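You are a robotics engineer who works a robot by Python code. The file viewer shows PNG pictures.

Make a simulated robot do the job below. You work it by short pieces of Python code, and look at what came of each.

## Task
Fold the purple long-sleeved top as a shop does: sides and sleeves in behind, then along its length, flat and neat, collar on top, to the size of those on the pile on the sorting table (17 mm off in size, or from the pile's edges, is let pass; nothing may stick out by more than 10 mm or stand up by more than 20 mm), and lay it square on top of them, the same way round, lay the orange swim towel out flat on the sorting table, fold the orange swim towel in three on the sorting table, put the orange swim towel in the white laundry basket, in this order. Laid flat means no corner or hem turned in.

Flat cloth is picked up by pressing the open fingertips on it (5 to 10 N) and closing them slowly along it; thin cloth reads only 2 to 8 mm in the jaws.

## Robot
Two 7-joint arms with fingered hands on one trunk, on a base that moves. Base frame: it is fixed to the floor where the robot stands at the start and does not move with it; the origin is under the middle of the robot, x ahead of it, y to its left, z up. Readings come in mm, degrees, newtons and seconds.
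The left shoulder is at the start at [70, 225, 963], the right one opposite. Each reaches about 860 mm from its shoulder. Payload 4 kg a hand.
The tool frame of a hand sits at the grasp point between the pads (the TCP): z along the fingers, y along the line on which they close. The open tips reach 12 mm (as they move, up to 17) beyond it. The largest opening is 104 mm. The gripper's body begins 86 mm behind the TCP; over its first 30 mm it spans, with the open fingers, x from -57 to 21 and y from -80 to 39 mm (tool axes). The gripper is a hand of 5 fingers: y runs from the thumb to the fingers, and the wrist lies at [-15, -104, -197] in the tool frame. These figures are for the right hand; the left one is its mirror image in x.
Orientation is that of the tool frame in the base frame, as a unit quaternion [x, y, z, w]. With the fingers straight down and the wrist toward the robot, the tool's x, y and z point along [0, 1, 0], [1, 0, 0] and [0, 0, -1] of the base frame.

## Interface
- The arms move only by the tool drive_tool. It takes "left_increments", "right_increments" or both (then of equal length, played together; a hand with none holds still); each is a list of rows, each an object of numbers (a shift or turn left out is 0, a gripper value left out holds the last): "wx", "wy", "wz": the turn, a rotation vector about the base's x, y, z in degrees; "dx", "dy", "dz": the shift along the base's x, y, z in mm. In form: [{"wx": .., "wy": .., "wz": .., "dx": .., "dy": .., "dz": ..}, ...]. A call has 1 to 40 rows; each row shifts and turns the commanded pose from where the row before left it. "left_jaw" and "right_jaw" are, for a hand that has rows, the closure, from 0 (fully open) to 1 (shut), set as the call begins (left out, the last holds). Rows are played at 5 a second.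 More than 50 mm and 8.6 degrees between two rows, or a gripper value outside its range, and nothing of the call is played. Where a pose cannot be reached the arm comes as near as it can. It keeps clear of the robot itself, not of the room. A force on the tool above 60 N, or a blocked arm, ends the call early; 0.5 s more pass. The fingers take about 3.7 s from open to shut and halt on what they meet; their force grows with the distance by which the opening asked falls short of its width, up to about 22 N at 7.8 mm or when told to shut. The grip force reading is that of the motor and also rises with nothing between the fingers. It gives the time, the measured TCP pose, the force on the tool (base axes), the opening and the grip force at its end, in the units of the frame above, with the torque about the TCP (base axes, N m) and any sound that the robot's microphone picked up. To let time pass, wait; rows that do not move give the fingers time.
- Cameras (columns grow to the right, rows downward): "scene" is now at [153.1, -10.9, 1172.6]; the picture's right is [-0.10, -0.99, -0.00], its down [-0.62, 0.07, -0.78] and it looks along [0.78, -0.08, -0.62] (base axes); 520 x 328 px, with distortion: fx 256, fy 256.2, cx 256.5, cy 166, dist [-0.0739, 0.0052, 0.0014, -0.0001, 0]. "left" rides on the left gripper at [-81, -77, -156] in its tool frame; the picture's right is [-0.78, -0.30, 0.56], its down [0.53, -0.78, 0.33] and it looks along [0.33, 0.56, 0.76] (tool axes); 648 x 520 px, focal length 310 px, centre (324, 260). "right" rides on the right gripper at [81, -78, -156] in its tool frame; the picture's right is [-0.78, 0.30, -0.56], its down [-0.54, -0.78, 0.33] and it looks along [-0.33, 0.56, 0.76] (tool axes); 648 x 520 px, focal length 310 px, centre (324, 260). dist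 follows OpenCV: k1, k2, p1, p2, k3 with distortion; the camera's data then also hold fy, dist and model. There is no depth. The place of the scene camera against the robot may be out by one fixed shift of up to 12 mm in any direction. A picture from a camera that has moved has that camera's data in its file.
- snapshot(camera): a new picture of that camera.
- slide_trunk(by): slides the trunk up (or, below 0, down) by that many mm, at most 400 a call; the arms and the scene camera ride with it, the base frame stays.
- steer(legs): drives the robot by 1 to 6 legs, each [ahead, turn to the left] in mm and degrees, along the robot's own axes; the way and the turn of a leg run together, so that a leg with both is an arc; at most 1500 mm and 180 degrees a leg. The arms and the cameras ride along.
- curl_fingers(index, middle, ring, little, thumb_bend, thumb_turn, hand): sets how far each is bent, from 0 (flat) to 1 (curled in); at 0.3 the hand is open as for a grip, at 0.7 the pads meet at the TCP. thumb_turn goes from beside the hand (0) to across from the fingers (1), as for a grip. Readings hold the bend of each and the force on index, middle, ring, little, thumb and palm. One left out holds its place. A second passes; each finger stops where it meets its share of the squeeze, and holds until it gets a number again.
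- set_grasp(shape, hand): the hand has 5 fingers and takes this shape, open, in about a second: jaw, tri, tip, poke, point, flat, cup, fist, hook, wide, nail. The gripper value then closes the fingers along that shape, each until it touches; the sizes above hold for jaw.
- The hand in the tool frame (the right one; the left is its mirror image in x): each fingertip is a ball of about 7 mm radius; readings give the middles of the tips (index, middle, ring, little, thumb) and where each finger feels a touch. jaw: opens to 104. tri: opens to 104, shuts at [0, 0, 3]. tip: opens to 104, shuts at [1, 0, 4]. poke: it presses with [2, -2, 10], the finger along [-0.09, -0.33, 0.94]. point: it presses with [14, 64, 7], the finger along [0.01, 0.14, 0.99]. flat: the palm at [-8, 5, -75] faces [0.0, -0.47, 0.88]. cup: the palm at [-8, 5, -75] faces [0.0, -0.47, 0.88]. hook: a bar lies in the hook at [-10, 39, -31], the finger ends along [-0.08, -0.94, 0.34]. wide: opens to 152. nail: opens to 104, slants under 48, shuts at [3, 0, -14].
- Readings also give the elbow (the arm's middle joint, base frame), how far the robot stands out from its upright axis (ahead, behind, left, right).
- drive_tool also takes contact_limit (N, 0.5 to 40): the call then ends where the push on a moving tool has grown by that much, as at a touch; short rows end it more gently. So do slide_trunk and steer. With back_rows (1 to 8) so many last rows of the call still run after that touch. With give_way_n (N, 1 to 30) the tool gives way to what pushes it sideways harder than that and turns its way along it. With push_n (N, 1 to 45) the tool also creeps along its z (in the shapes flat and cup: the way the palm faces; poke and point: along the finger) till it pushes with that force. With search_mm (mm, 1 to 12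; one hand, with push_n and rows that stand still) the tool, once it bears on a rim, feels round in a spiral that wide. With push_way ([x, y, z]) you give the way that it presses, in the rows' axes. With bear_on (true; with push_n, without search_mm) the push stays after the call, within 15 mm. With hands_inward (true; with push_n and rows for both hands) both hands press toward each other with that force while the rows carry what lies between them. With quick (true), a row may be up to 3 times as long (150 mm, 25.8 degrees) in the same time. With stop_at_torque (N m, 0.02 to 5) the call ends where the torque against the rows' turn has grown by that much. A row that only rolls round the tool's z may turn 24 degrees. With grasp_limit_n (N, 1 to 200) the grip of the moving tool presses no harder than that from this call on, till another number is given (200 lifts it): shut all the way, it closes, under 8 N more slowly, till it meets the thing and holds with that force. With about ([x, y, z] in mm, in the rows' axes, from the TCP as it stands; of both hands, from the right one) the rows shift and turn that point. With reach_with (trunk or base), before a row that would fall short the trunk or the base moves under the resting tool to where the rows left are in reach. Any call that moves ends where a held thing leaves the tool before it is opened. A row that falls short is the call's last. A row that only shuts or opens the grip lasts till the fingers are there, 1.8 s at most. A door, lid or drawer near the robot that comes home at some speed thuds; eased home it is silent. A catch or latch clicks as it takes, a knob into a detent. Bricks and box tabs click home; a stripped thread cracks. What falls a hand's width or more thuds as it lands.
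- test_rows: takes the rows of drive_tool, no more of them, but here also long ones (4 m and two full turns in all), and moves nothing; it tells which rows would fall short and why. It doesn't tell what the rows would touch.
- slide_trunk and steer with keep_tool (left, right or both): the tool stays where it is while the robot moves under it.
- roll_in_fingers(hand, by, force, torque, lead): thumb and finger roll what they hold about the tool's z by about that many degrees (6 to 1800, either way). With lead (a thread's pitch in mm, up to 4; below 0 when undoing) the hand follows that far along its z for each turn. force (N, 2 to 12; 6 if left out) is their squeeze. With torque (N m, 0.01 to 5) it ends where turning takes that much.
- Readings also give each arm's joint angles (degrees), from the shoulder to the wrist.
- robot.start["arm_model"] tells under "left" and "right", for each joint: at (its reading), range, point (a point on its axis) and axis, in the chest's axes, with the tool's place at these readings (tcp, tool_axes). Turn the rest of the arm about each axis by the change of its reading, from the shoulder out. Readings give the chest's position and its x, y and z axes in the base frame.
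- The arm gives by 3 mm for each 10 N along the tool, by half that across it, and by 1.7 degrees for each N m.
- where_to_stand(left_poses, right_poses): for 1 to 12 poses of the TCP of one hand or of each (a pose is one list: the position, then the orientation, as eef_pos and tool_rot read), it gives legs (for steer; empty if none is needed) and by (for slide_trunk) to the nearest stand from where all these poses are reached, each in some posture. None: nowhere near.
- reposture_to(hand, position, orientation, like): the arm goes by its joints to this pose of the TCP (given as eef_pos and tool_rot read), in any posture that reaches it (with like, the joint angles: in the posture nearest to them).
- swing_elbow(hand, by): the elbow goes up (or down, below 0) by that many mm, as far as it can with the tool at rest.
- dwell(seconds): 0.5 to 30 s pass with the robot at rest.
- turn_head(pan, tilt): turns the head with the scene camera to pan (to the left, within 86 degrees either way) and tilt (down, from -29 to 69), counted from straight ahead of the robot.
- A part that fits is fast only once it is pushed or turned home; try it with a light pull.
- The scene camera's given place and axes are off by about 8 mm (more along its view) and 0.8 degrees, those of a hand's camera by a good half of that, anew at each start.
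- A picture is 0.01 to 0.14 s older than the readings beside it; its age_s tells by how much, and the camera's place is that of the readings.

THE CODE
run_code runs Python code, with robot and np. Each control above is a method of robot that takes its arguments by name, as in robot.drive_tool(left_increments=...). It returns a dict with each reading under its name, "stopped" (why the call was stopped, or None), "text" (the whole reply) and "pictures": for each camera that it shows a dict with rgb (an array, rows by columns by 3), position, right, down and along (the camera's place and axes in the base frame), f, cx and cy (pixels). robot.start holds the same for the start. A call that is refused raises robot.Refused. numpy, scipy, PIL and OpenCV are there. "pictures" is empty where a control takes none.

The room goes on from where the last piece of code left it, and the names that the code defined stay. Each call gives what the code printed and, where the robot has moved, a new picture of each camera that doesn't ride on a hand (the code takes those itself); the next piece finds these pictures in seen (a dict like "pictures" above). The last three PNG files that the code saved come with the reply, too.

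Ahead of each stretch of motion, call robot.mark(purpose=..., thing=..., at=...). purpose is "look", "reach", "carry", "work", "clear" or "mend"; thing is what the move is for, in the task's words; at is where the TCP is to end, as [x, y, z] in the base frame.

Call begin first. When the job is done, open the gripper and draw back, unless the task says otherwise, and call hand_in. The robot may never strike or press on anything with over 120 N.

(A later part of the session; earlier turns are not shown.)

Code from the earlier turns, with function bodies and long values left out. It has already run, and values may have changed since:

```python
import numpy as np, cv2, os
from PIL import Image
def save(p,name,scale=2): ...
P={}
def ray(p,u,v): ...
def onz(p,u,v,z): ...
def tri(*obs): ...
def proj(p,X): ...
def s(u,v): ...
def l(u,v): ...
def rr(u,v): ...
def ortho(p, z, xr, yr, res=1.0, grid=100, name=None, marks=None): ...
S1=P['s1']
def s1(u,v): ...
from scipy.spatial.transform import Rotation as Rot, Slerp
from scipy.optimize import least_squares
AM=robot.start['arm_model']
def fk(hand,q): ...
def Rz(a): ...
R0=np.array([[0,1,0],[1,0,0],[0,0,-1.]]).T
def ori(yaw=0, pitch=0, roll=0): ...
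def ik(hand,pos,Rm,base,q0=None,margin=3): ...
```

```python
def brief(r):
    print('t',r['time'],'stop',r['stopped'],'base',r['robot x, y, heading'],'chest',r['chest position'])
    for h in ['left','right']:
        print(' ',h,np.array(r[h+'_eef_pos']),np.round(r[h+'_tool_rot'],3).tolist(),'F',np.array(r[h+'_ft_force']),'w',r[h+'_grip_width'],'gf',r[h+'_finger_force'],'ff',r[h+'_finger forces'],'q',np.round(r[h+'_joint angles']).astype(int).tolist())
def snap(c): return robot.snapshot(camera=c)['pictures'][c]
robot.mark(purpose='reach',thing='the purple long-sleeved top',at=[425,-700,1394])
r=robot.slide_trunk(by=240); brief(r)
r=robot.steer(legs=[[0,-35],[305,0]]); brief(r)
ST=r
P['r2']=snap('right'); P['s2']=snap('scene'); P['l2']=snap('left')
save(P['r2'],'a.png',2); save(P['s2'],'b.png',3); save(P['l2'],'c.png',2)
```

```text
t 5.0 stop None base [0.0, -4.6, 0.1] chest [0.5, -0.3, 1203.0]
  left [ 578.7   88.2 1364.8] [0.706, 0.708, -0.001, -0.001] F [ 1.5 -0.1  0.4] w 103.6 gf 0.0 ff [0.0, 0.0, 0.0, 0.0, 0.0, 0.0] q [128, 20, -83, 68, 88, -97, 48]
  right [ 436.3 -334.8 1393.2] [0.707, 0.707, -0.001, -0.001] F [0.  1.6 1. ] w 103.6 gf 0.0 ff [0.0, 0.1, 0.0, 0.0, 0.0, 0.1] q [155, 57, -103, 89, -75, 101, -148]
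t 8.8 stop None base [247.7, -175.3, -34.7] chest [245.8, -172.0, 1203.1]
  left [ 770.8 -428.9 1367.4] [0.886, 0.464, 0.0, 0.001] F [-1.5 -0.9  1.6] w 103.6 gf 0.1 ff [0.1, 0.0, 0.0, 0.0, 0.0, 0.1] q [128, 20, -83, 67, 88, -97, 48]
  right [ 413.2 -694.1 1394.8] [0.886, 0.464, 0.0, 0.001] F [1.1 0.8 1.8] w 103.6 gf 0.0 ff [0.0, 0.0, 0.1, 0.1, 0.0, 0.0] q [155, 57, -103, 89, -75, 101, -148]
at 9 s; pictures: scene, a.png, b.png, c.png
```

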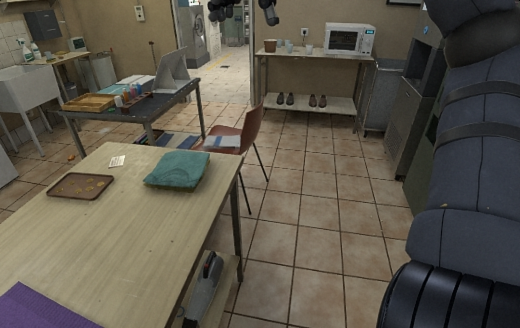

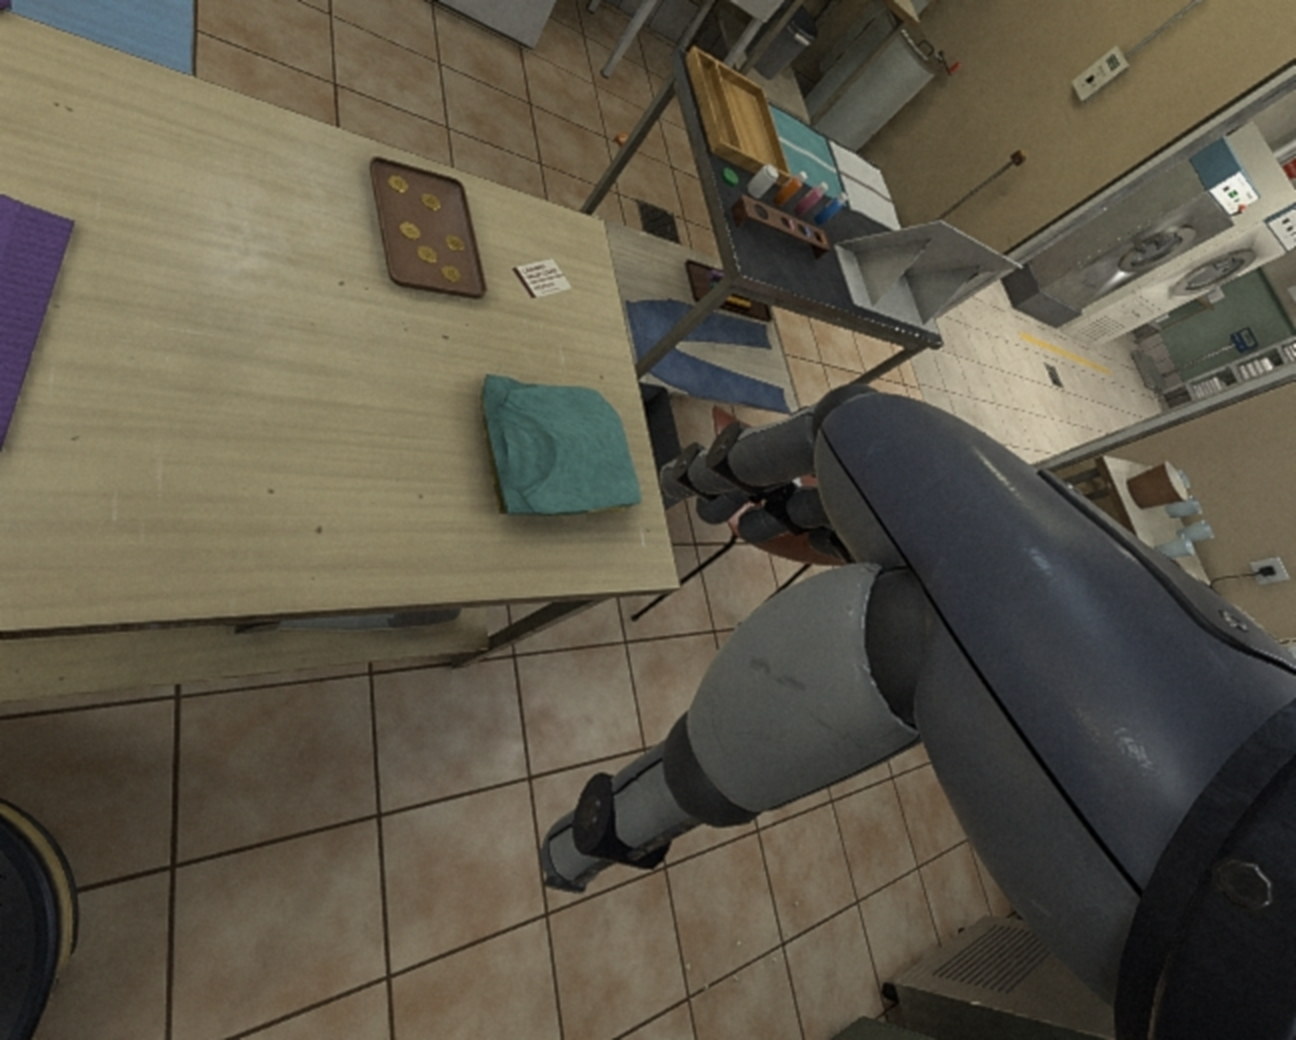

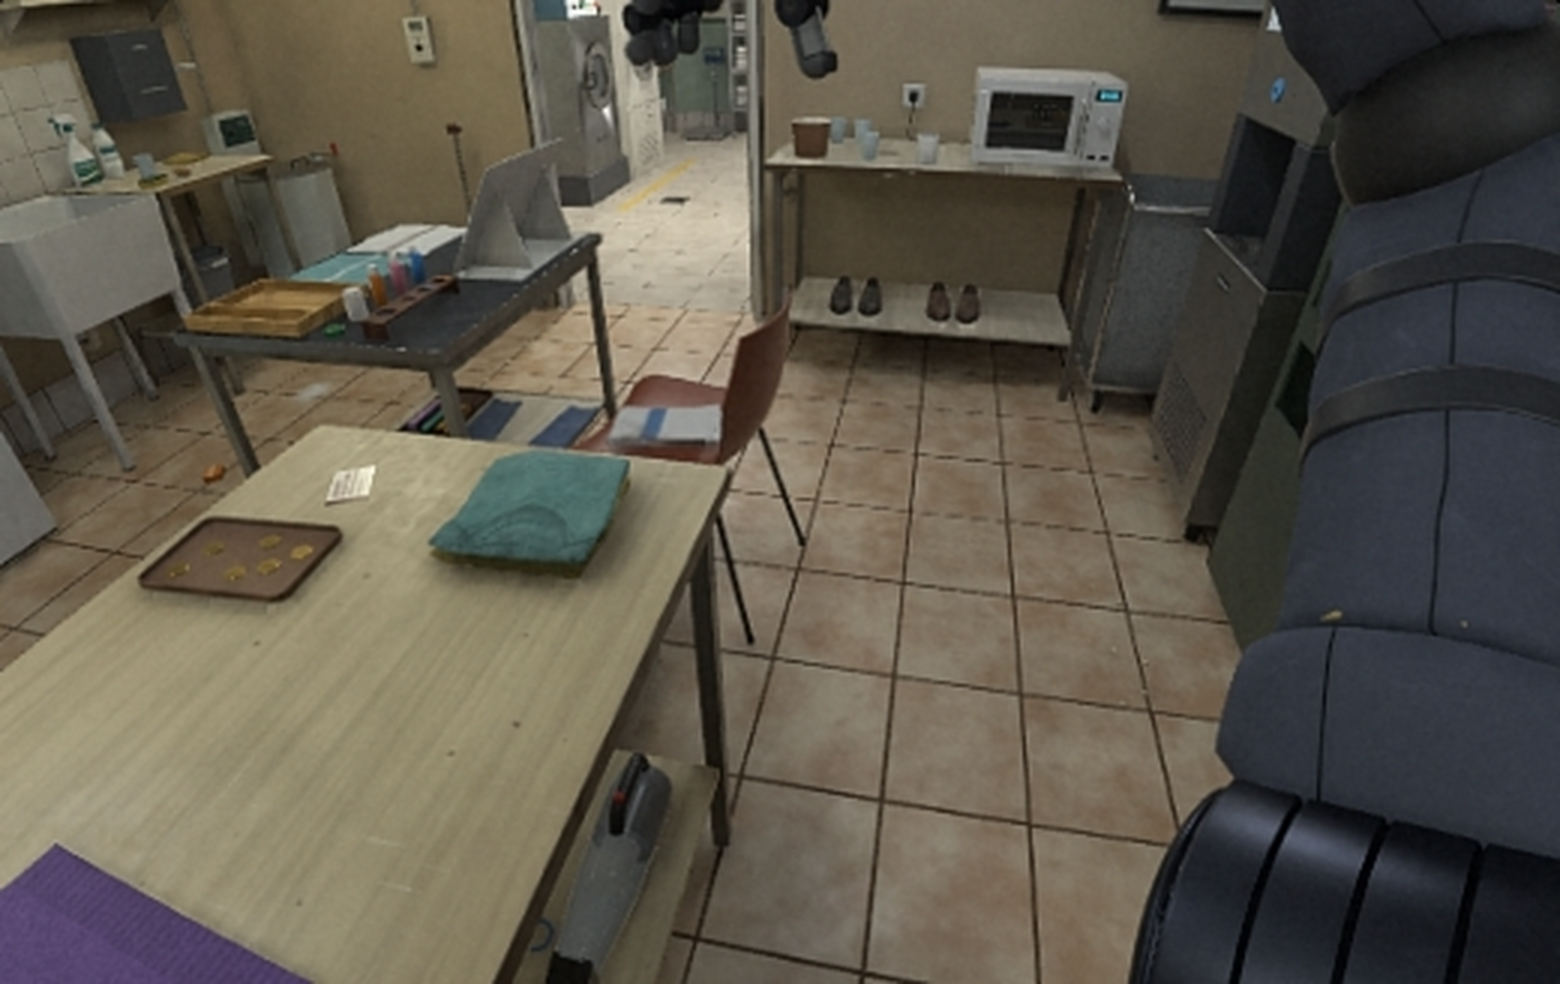

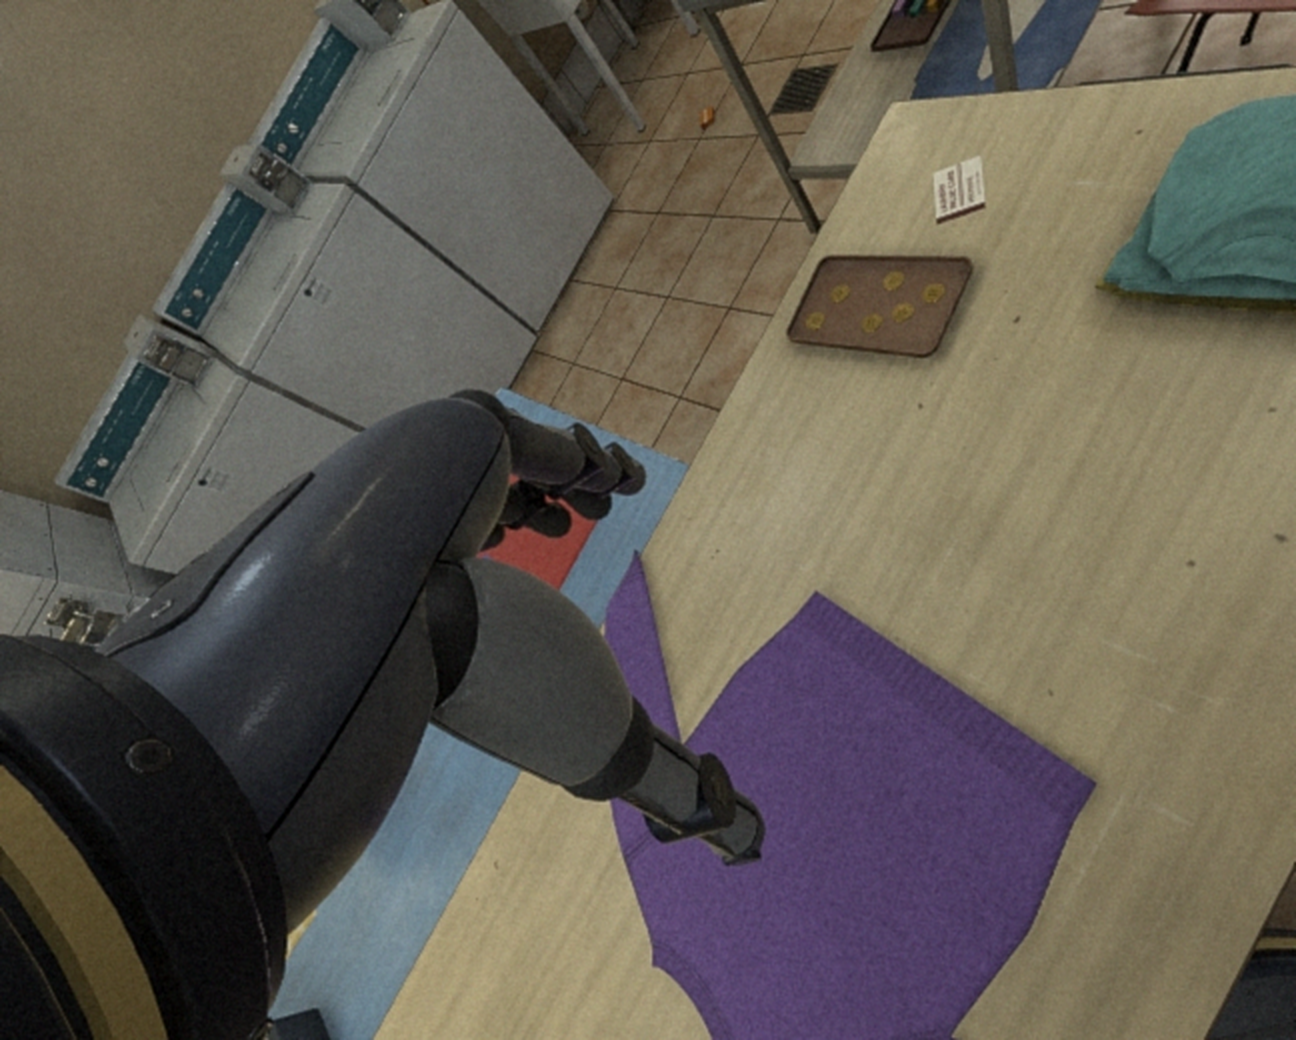

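```python
def snapn(c,n=6):
    ps=[snap(c) for _ in range(n)]
    p=dict(ps[-1]); p['rgb']=np.mean([np.asarray(q['rgb'],float) for q in ps],0).round().astype(np.uint8); return p
def crop(p,box,k,name=None,gain=1.3,marks=None):
    u0,v0,u1,v1=box
    im=np.clip(np.asarray(p['rgb'],float)[v0:v1,u0:u1]*gain,0,255).astype(np.uint8)
    im=cv2.resize(im,None,fx=k,fy=k,interpolation=cv2.INTER_CUBIC)
    step=10 if k>=6 else (20 if k>=3 else 50)
    for u in range((u0//step+1)*step,u1,step):
        c=int((u-u0+.5)*k); cv2.line(im,(c,0),(c,8),(255,255,0),1); cv2.putText(im,str(u),(c-12,20),0,0.4,(255,255,0),1)
    for v in range((v0//step+1)*step,v1,step):
        c=int((v-v0+.5)*k); cv2.line(im,(0,c),(8,c),(255,255,0),1); cv2.putText(im,str(v),(10,c+4),0,0.4,(255,255,0),1)
    if marks is not None:
        uv,_=proj(p,marks)
        for a,b in uv: cv2.drawMarker(im,(int((a-u0+.5)*k),int((b-v0+.5)*k)),(255,0,0),cv2.MARKER_CROSS,12,1)
    if name: Image.fromarray(im).save(name)
    return im
P['r2']=snapn('right'); P['s2']=snapn('scene'); P['l2']=snapn('left')
crop(P['r2'],(220,170,350,300),8,'a.png'); crop(P['s2'],(130,135,250,205),10,'b.png'); crop(P['l2'],(520,20,648,170),7,'c.png')
for k in ['r2','l2','s2']: print(P[k]['position'])
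```

```text
[ 396.  -582.8 1550.4]
[ 660.5 -451.4 1522.9]
[ 305.5 -305.  1419.2]
at 9 s; pictures: a.png, b.png, c.png
```

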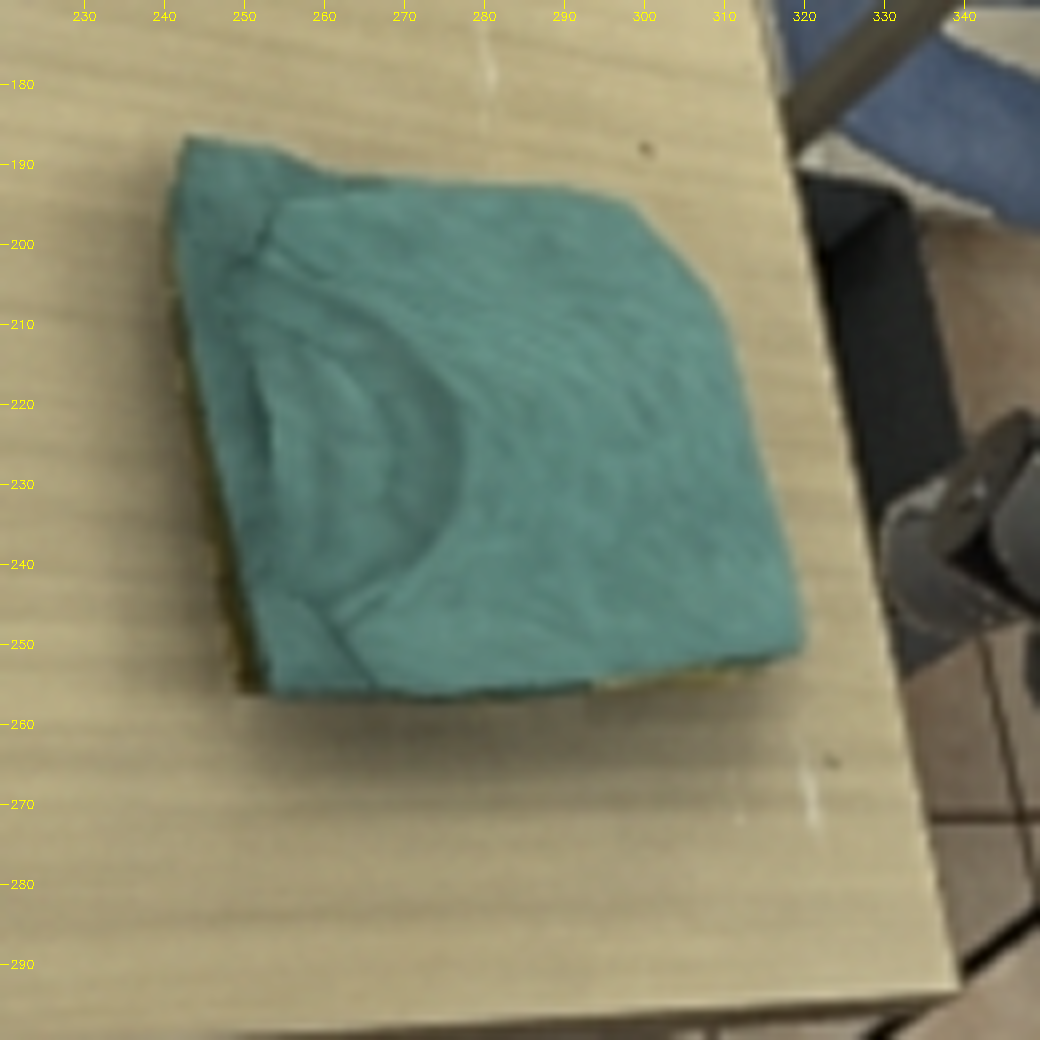

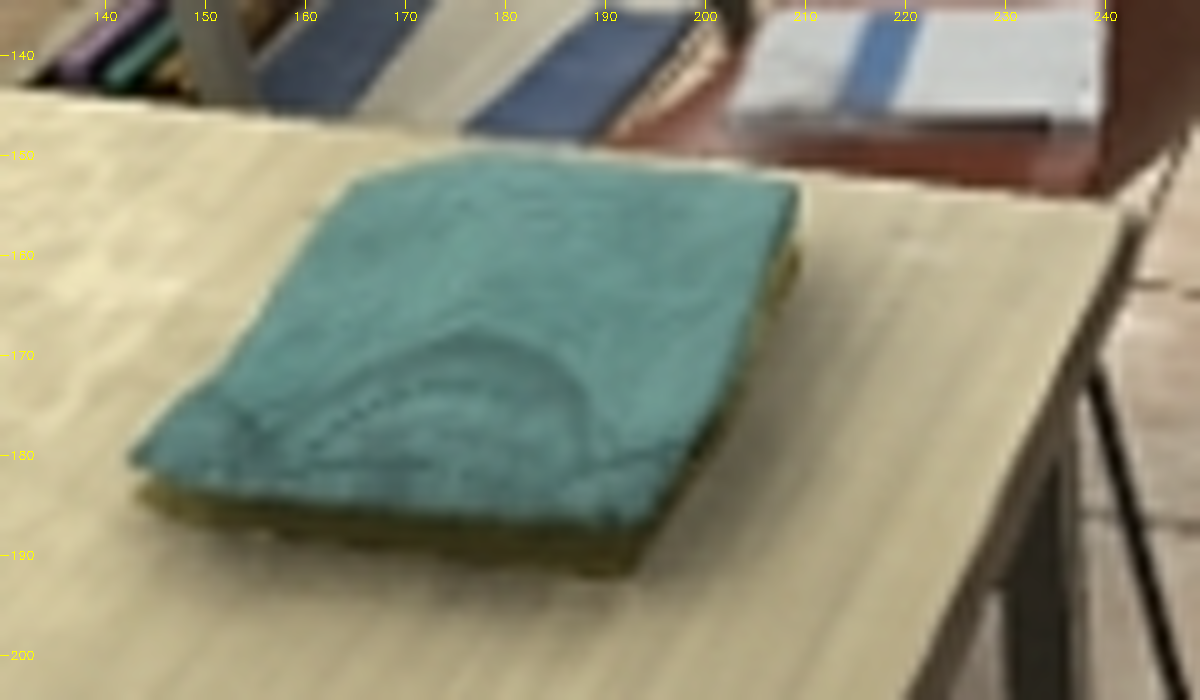

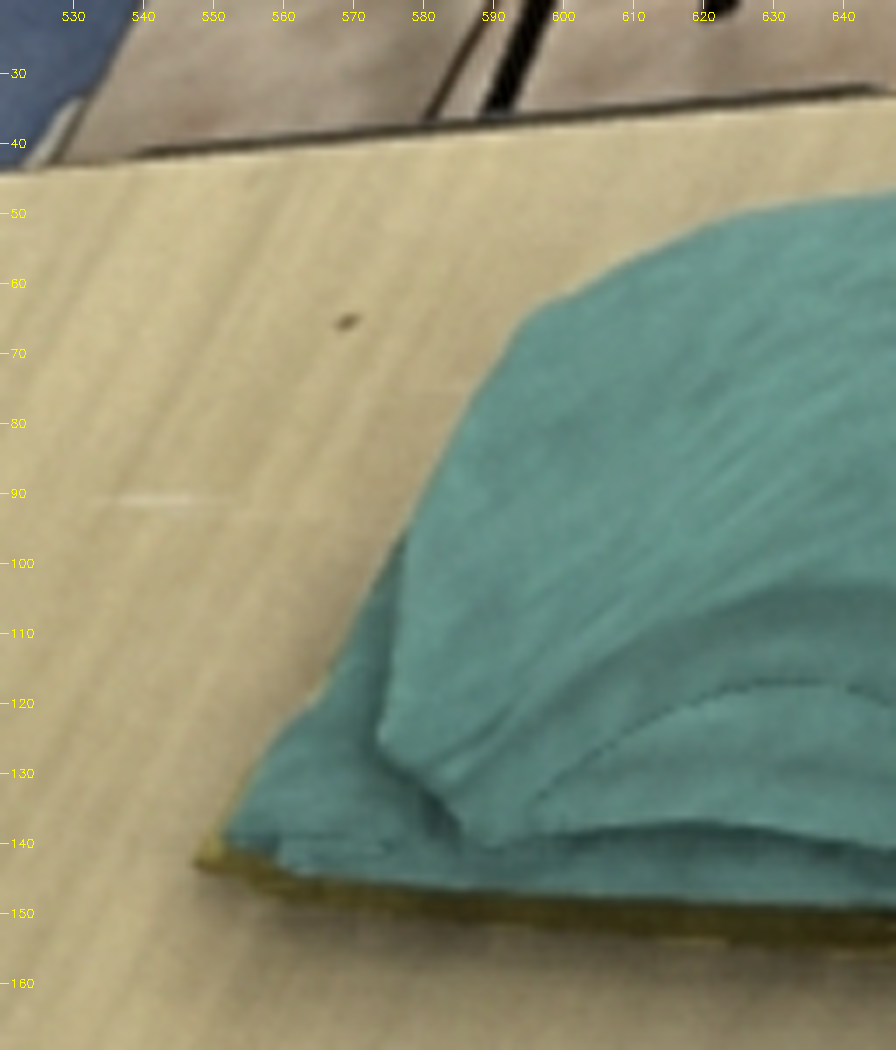

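```python
r2,s2,l2=P['r2'],P['s2'],P['l2']
print('near collar',tri((r2,253.5,256.3),(s2,193.5,186.5)), tri((r2,253.5,256.3),s1(947,253)))
print('far collar',tri((r2,243,186.7),(l2,551,139)),tri((r2,243,186.7),(s2,142.5,180.3),(l2,551,139)), tri((r2,243,186.7),s1(843,226)))
print('near fold',tri((r2,319.7,251),(s2,209,153.2)),tri((r2,319.7,251),s1(1025,218)))
print('neck bottom',tri((r2,277.5,226),(l2,638,103)))
print('far fold',tri((r2,298.5,195),(l2,595,64)))
print('dot',tri((r2,300.2,188.2),(l2,569,65.5)))
def r2_(u,v):return (r2,u/2-.25,v/2-.25)
def l2_(u,v):return (l2,u/2-.25,v/2-.25)
def s2_(u,v):return (s2,u/3-.33,v/3-.33)
print('dot2',tri(r2_(319,529),l2_(1280,538)),tri(r2_(319,529),l2_(1280,538),s2_(516,724)))
print('dot3',tri(r2_(271,491),l2_(1191,563)))
print('dot4',tri(r2_(445,337),l2_(1017,320)))
print('hem far',tri(r2_(74,221),l2_(816,591)),tri(rr(741,367),l2_(816,591)))
print('hem near',tri(rr(645,537),l2_(1096,783)))
print('table far right',tri(r2_(604,219),l2_(892,102)))
print('table near right',tri(r2_(679,585),s2_(726,467)))
a=ortho(r2,905,(560,900),(-1200,-820),0.4,grid=50,name='a.png')
a=ortho(s2,905,(560,900),(-1200,-820),0.4,grid=50,name='b.png')
a=ortho(l2,905,(560,900),(-1200,-820),0.4,grid=50,name='c.png')
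```

```text
near collar (array([ 625.5, -885.8,  900.3]), [8.8, 8.8]) (array([ 636.2, -888.7,  891.3]), [1.7, 1.7])
far collar (array([ 825.3, -886.6,  899.2]), [3.2, 3.2]) (array([ 825.7, -898.6,  884.4]), [10.6, 13.9, 5.3]) (array([ 818.5, -892.6,  889.9]), [10.7, 10.7])
near fold (array([  640.2, -1079.7,   904. ]), [9.3, 9.3]) (array([  646.3, -1085.7,   897.4]), [6.4, 6.4])
neck bottom (array([ 725.8, -971.8,  892.5]), [4.8, 4.8])
far fold (array([  811.2, -1037.2,   918.4]), [2.6, 2.6])
dot (array([  866.4, -1081.8,   872.3]), [3.1, 3.1])
dot2 (array([ 630.5, -691.7,  865.5]), [3.6, 3.6]) (array([ 626.4, -698.3,  854.8]), [9.8, 5.3, 12.9])
dot3 (array([ 672.4, -650.8,  865.1]), [4.3, 4.3])
dot4 (array([ 889.7, -849.3,  872.1]), [3.2, 3.2])
hem far (array([ 947.9, -494.2,  875.7]), [5.2, 5.2]) (array([ 962.4, -497.7,  853.6]), [2.9, 2.9])
hem near (array([ 668.4, -454.2,  859.3]), [1.6, 1.6])
table far right (array([ 1168.9, -1142.5,   885.9]), [2.4, 2.4])
table near right (array([  531.1, -1153.6,   859. ]), [8.9, 8.9])
at 9 s; pictures: a.png, b.png, c.png
```

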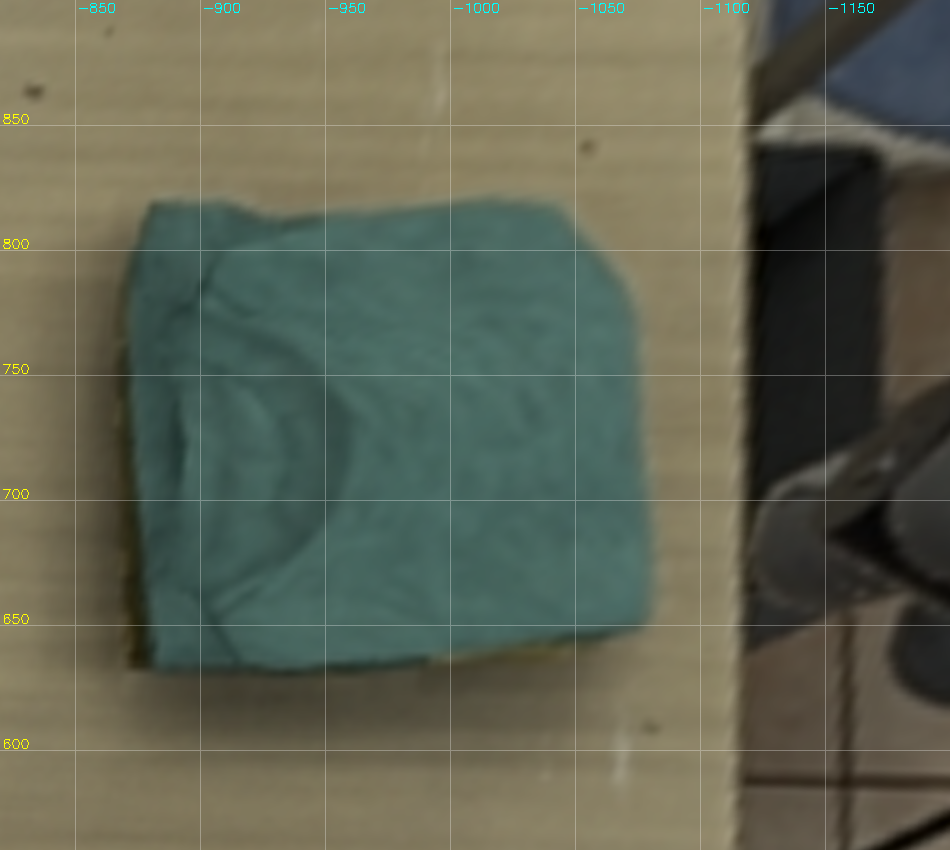

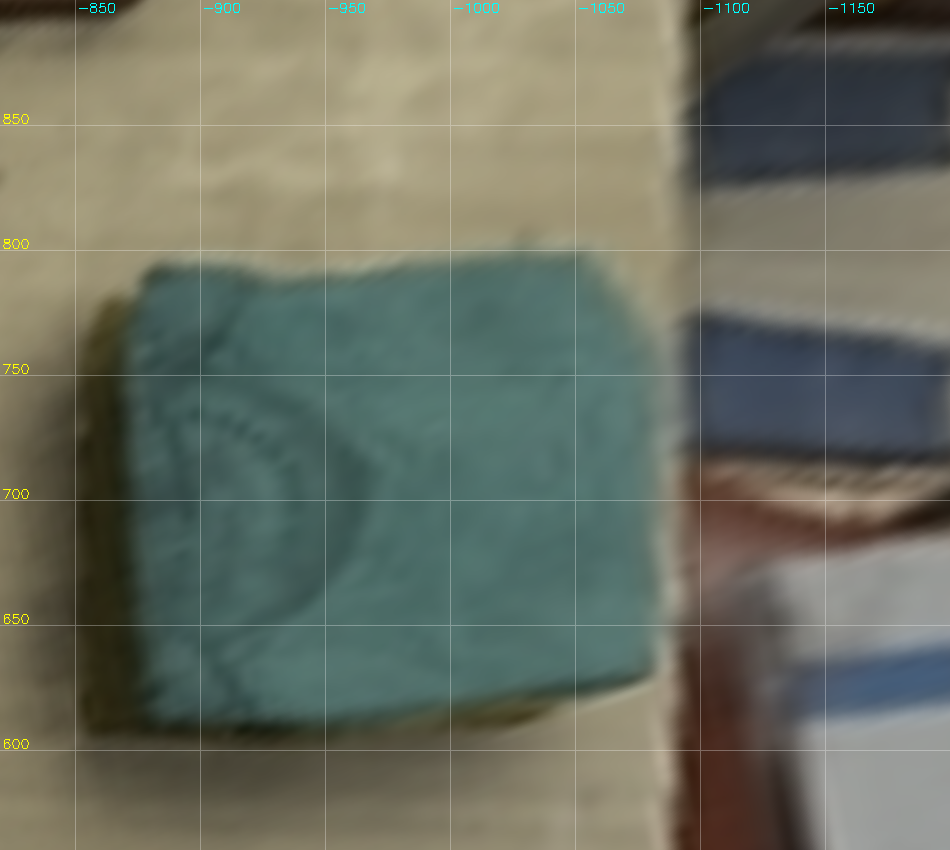

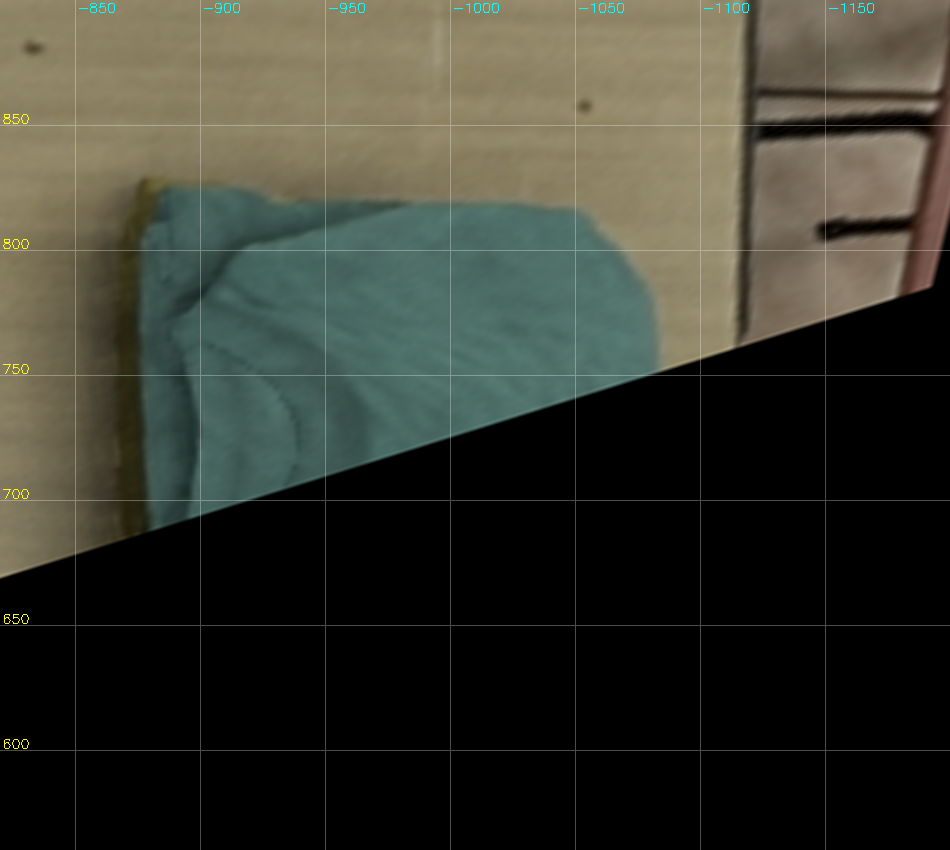

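```python
robot.mark(purpose='reach',thing='the purple long-sleeved top',at=[630,-565,1394])
r=robot.steer(legs=[[0,26.7]]); brief(r)
r=robot.turn_head(pan=0,tilt=54); ST=r; print(r['stands out'])
P['r3']=snapn('right'); P['s3']=snapn('scene'); P['l3']=snapn('left')
save(P['s3'],'a.png',3)
ortho(P['s3'],862,(480,1280),(-650,150),0.8,grid=50,name='b.png')
ortho(P['r3'],862,(480,1280),(-650,150),0.8,grid=50,name='c.png');
```

```text
t 11.1 stop None base [242.8, -172.4, -7.8] chest [247.9, -172.8, 1203.0]
  left [ 832.8 -164.4 1366.3] [0.754, 0.657, 0.0, 0.0] F [ 1.4 -3.3 -0.4] w 103.6 gf 0.0 ff [0.0, 0.0, 0.0, 0.1, 0.1, 0.0] q [128, 20, -83, 67, 88, -97, 48]
  right [ 633.7 -562.6 1393.7] [0.754, 0.657, -0.001, -0.001] F [ 1.2  0.6 -0.3] w 103.6 gf 0.0 ff [0.0, 0.1, 0.0, 0.0, 0.0, 0.0] q [155, 57, -102, 89, -75, 101, -148]
[650.0, 270.0, 390.0, 560.0]
at 13 s; pictures: scene, a.png, b.png, c.png
```

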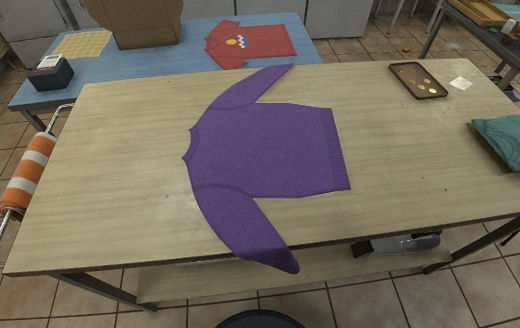

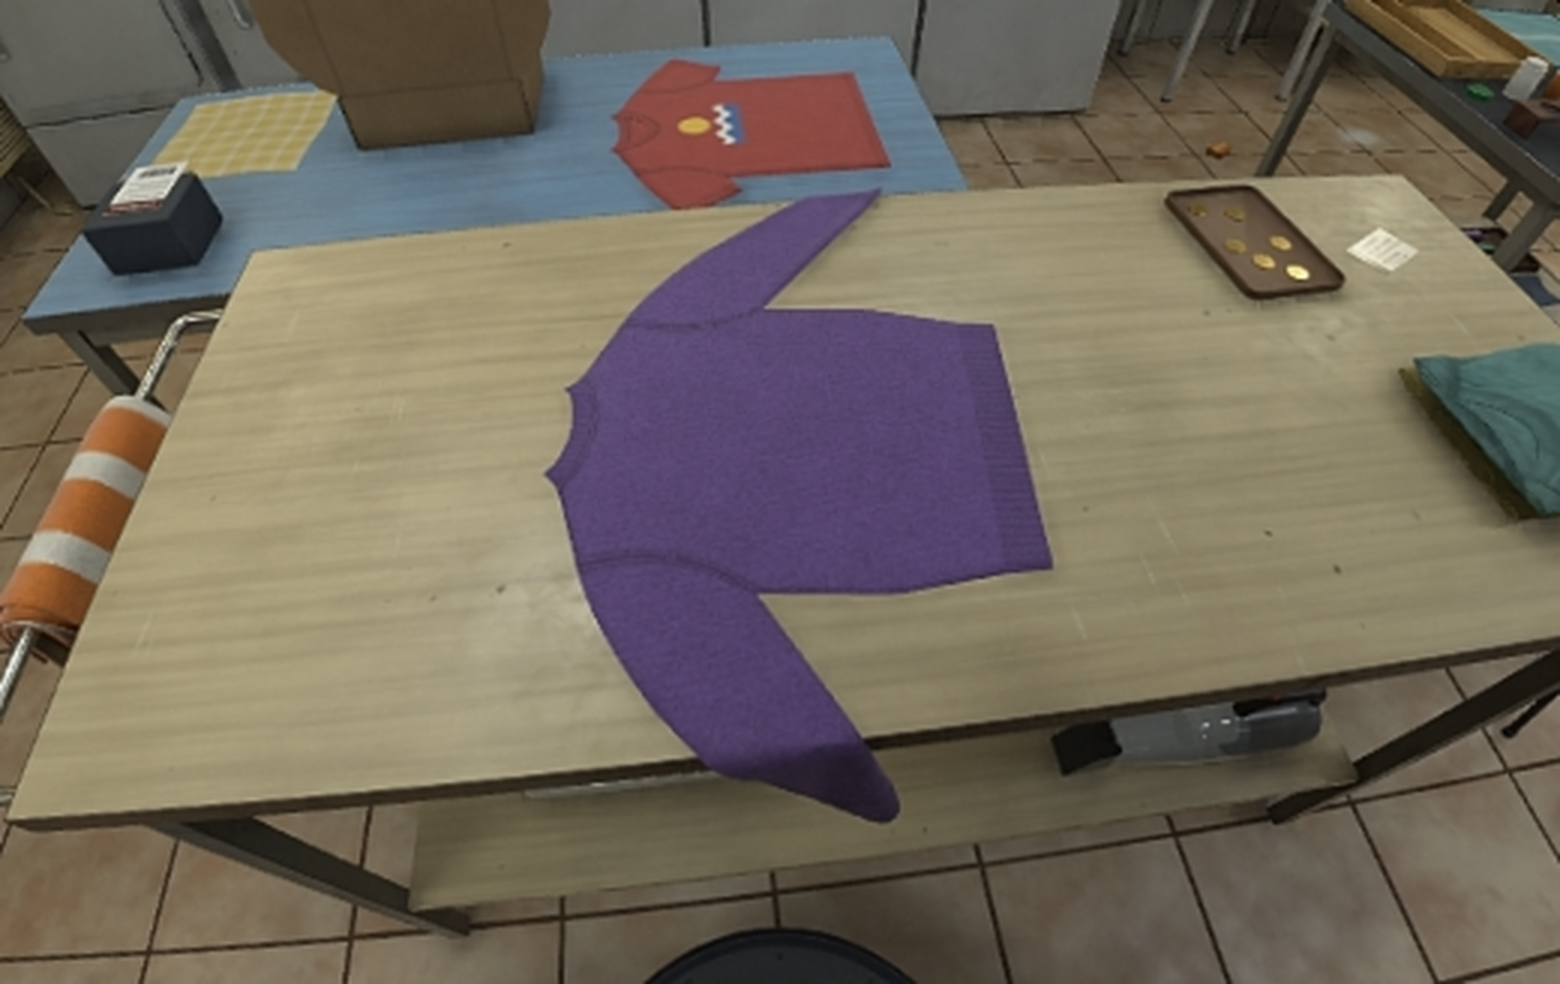

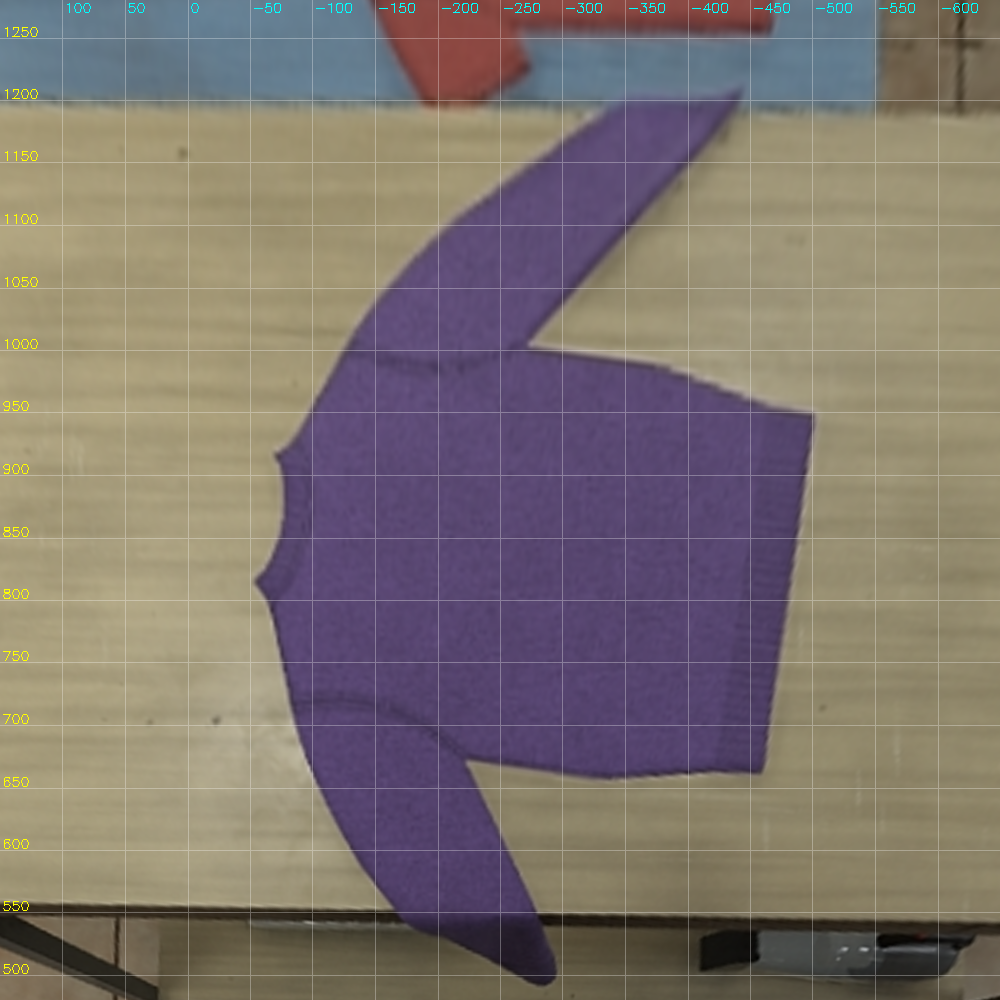

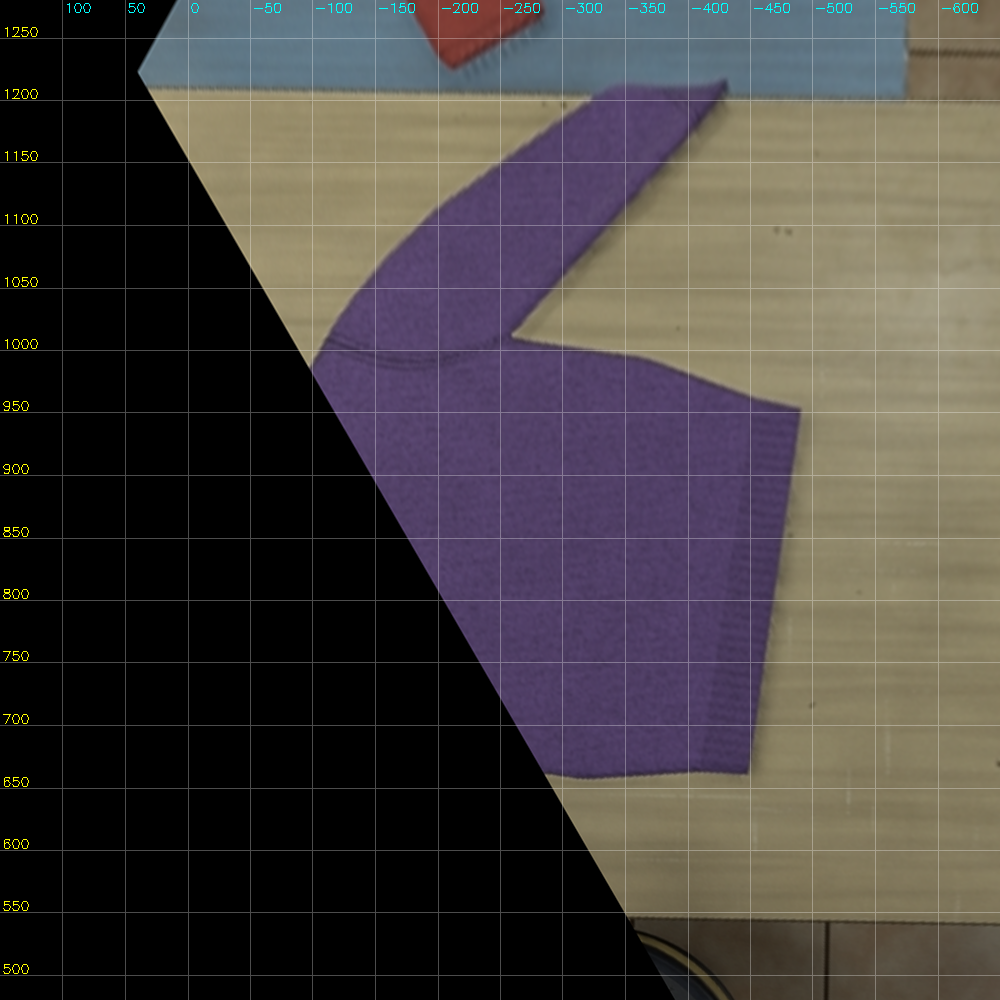

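```python
CAMOF={'scene':'scene','s1':'scene','s2':'scene','s3':'scene','left':'left','l2':'left','l3':'left','right':'right','r2':'right','r3':'right'}
feats={'cn':(815,-53),'cf':(915,-69),'pn':(672,-223),'pf':(1003,-271),'hn':(662,-460),'hf':(948,-502),'d1':(703,-22),'d2':(714,-507),'d5':(1157,5),
 'dd2':(628,-700),'dd3':(670,-658),'dd4':(893,-860),'tFL':(557,322),'tBL':(1203,315),'tFR':(530,-1155),'tBR':(1185,-1165),'card':(1020,-1010),'dd':(872,-1090)}
def patch(p,c,h,z=862,res=1.0):
    return ortho(p,z,(c[0]-h,c[0]+h),(c[1]-h,c[1]+h),res,grid=0)
tiles=[]
keys=list(CAMOF)
for fn,c in feats.items():
    row=[]
    for k in keys:
        im=patch(P[k],c,40).copy()
        cv2.putText(im,fn+' '+k,(1,9),0,0.3,(255,255,0),1)
        row.append(im)
    tiles.append(np.vstack(row))
Image.fromarray(np.hstack(tiles)).save('a.png')
```

```text
at 13 s; pictures: a.png
```

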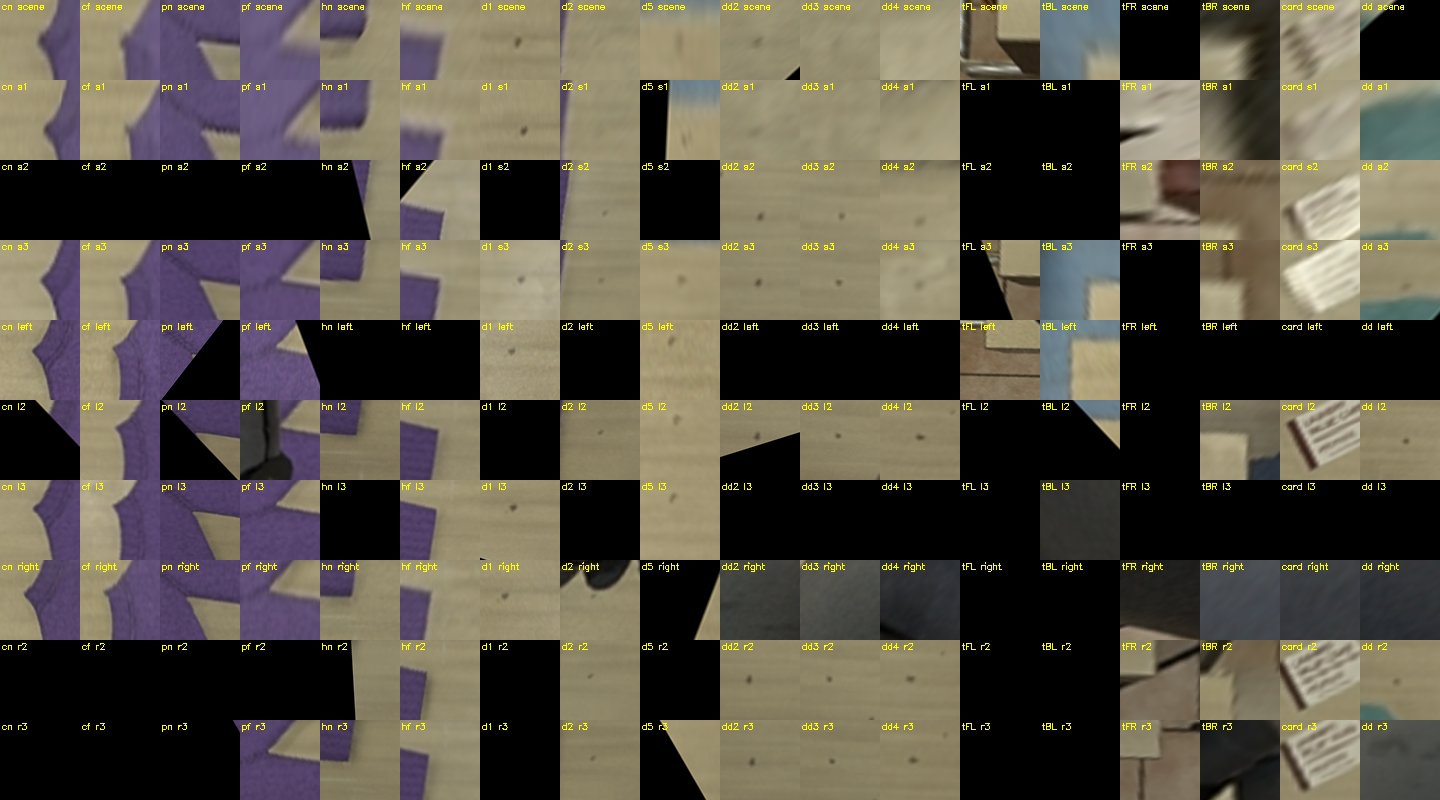

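```python
obs={'scene':dict(cn=(39,41),cf=(124,36),pn=(200,38),pf=(281,39),hf=(443,35),d1=(518,42),d5=(680,42),dd2=(757,41),tFL=(997,39),tBL=(1087,53)),
's1':dict(cn=(44,130),cf=(126,129),pn=(203,129),pf=(284,135),hn=(366,126),hf=(444,121),d1=(524,131),dd2=(757,133)),
's2':dict(hf=(444,211),d2=(605,213),dd2=(760,217),dd3=(842,216),dd4=(919,221),tBR=(1230,225),dd=(1407,224)),
's3':dict(cn=(40,280),cf=(120,280),pn=(199,280),pf=(281,280),hn=(361,280),hf=(440,280),d1=(521,280),d2=(601,279),d5=(682,281),dd2=(757,282),dd3=(839,283),dd4=(920,284),tFL=(1003,277),tBL=(1088,283),tBR=(1240,282),dd=(1406,285)),
'left':dict(cn=(32,351),cf=(112,348),pn=(192,354),pf=(275,350),d1=(512,351),d5=(672,341),tFL=(986,348),tBL=(1071,340)),
'l2':dict(cf=(115,423),pn=(194,432),hn=(358,435),hf=(438,430),d2=(600,433),d5=(674,420),dd2=(757,437),dd3=(838,436),dd4=(920,437),tBR=(1247,434),dd=(1406,441)),
'l3':dict(cn=(33,509),cf=(113,506),pn=(193,512),pf=(274,507),hf=(437,510),d1=(513,510),d5=(673,498)),
'right':dict(cn=(24,594),cf=(105,592),pn=(187,596),pf=(269,591),hn=(353,596),hf=(432,592),d1=(505,596)),
'r2':dict(hf=(427,673),d2=(591,676),dd2=(749,679),dd3=(829,679),dd4=(910,679),tFR=(1154,673),tBR=(1231,679),dd=(1397,681)),
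'r3':dict(pf=(268,753),hn=(349,762),hf=(429,756),d2=(593,758),dd2=(752,762),dd3=(832,761),dd4=(915,760),tFR=(1160,756))}
fk_=list(feats); OBS=[]
for k,d in obs.items():
    for fn,(a,b) in d.items():
        a-=80*fk_.index(fn); b-=80*keys.index(k); c=feats[fn]
        X=(c[0]+40-b,c[1]+40-a,862); OBS.append((k,fn,proj(P[k],X)[0][0]))
def corr(p,x):
    A=np.stack([p['right'],p['down'],p['along']],1).astype(float)
    U,_,Vt=np.linalg.svd(A); A=U@Vt
    B=A@Rot.from_rotvec(np.radians(x[3:6])).as_matrix()
    q=dict(p); q['position']=np.array(p['position'])+A@x[:3]; q['right'],q['down'],q['along']=B.T; q['raw']=p
    return q
CLOTH={'cn','cf','pn','pf','hn','hf'}
def BA(OBS,ztab=None,verbose=True):
    names=sorted({o[1] for o in OBS}); cams=['scene','left','right']
    x0=np.r_[np.zeros(18),860,np.ravel([feats[n] for n in names])]
    sig=np.r_[6,6,8,.6,.6,.6,3,3,4,.35,.35,.35,3,3,4,.35,.35,.35]
    def f(x):
        C={k:corr(P[k],x[6*cams.index(CAMOF[k]):][:6]) for k in {o[0] for o in OBS}}
        e=[]
        for k,fn,uv in OBS:
            i=names.index(fn); X=[x[19+2*i],x[20+2*i],x[18]+(3 if fn in CLOTH else 0)]
            e+=list((proj(C[k],X)[0][0]-uv)/0.5)
        return np.r_[e,x[:18]/sig,[] if ztab is None else [(x[18]-ztab)/0.7]]
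    s_=least_squares(f,x0,loss='soft_l1'); x=s_.x
    cov=np.linalg.inv(s_.jac.T@s_.jac)
    if verbose:
        print('rms px',np.sqrt(np.mean(f(x)[:2*len(OBS)]**2))*.5,'ztab',x[18],'+-',np.sqrt(cov[18,18]))
        for i,c in enumerate(cams): print(c,np.round(x[6*i:6*i+6],2).tolist())
        print({n:np.round(x[19+2*i:21+2*i],1).tolist() for i,n in enumerate(names)}, np.sqrt(np.diag(cov))[19:23])
    return {c:x[6*i:6*i+6] for i,c in enumerate(cams)},x[18],{n:x[19+2*i:21+2*i] for i,n in enumerate(names)}
CAL,ZT,FE=BA(OBS)
```

```text
rms px 0.4423400377789813 ztab 868.3536805263442 +- 2.304854698101467
scene [-4.95, -3.78, -14.69, 0.1, -0.39, 0.13]
left [-3.69, 3.29, -10.87, -0.2, -0.04, -0.23]
right [0.08, 4.22, -2.41, 0.3, 0.4, 0.23]
{'cf': [920.0, -59.1], 'cn': [816.3, -42.6], 'd1': [704.6, -11.6], 'd2': [715.7, -502.5], 'd5': [1170.7, 17.7], 'dd': [868.8, -1092.3], 'dd2': [625.9, -693.1], 'dd3': [668.7, -651.8], 'dd4': [892.2, -855.5], 'hf': [950.7, -494.9], 'hn': [660.6, -453.0], 'pf': [1007.3, -263.3], 'pn': [671.4, -213.6], 'tBL': [1216.4, 330.4], 'tBR': [1188.9, -1163.8], 'tFL': [559.6, 340.1], 'tFR': [534.3, -1152.7]} [1.5 2.  1.4 1.8]
at 13 s; pictures: none, as the robot has not moved
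```

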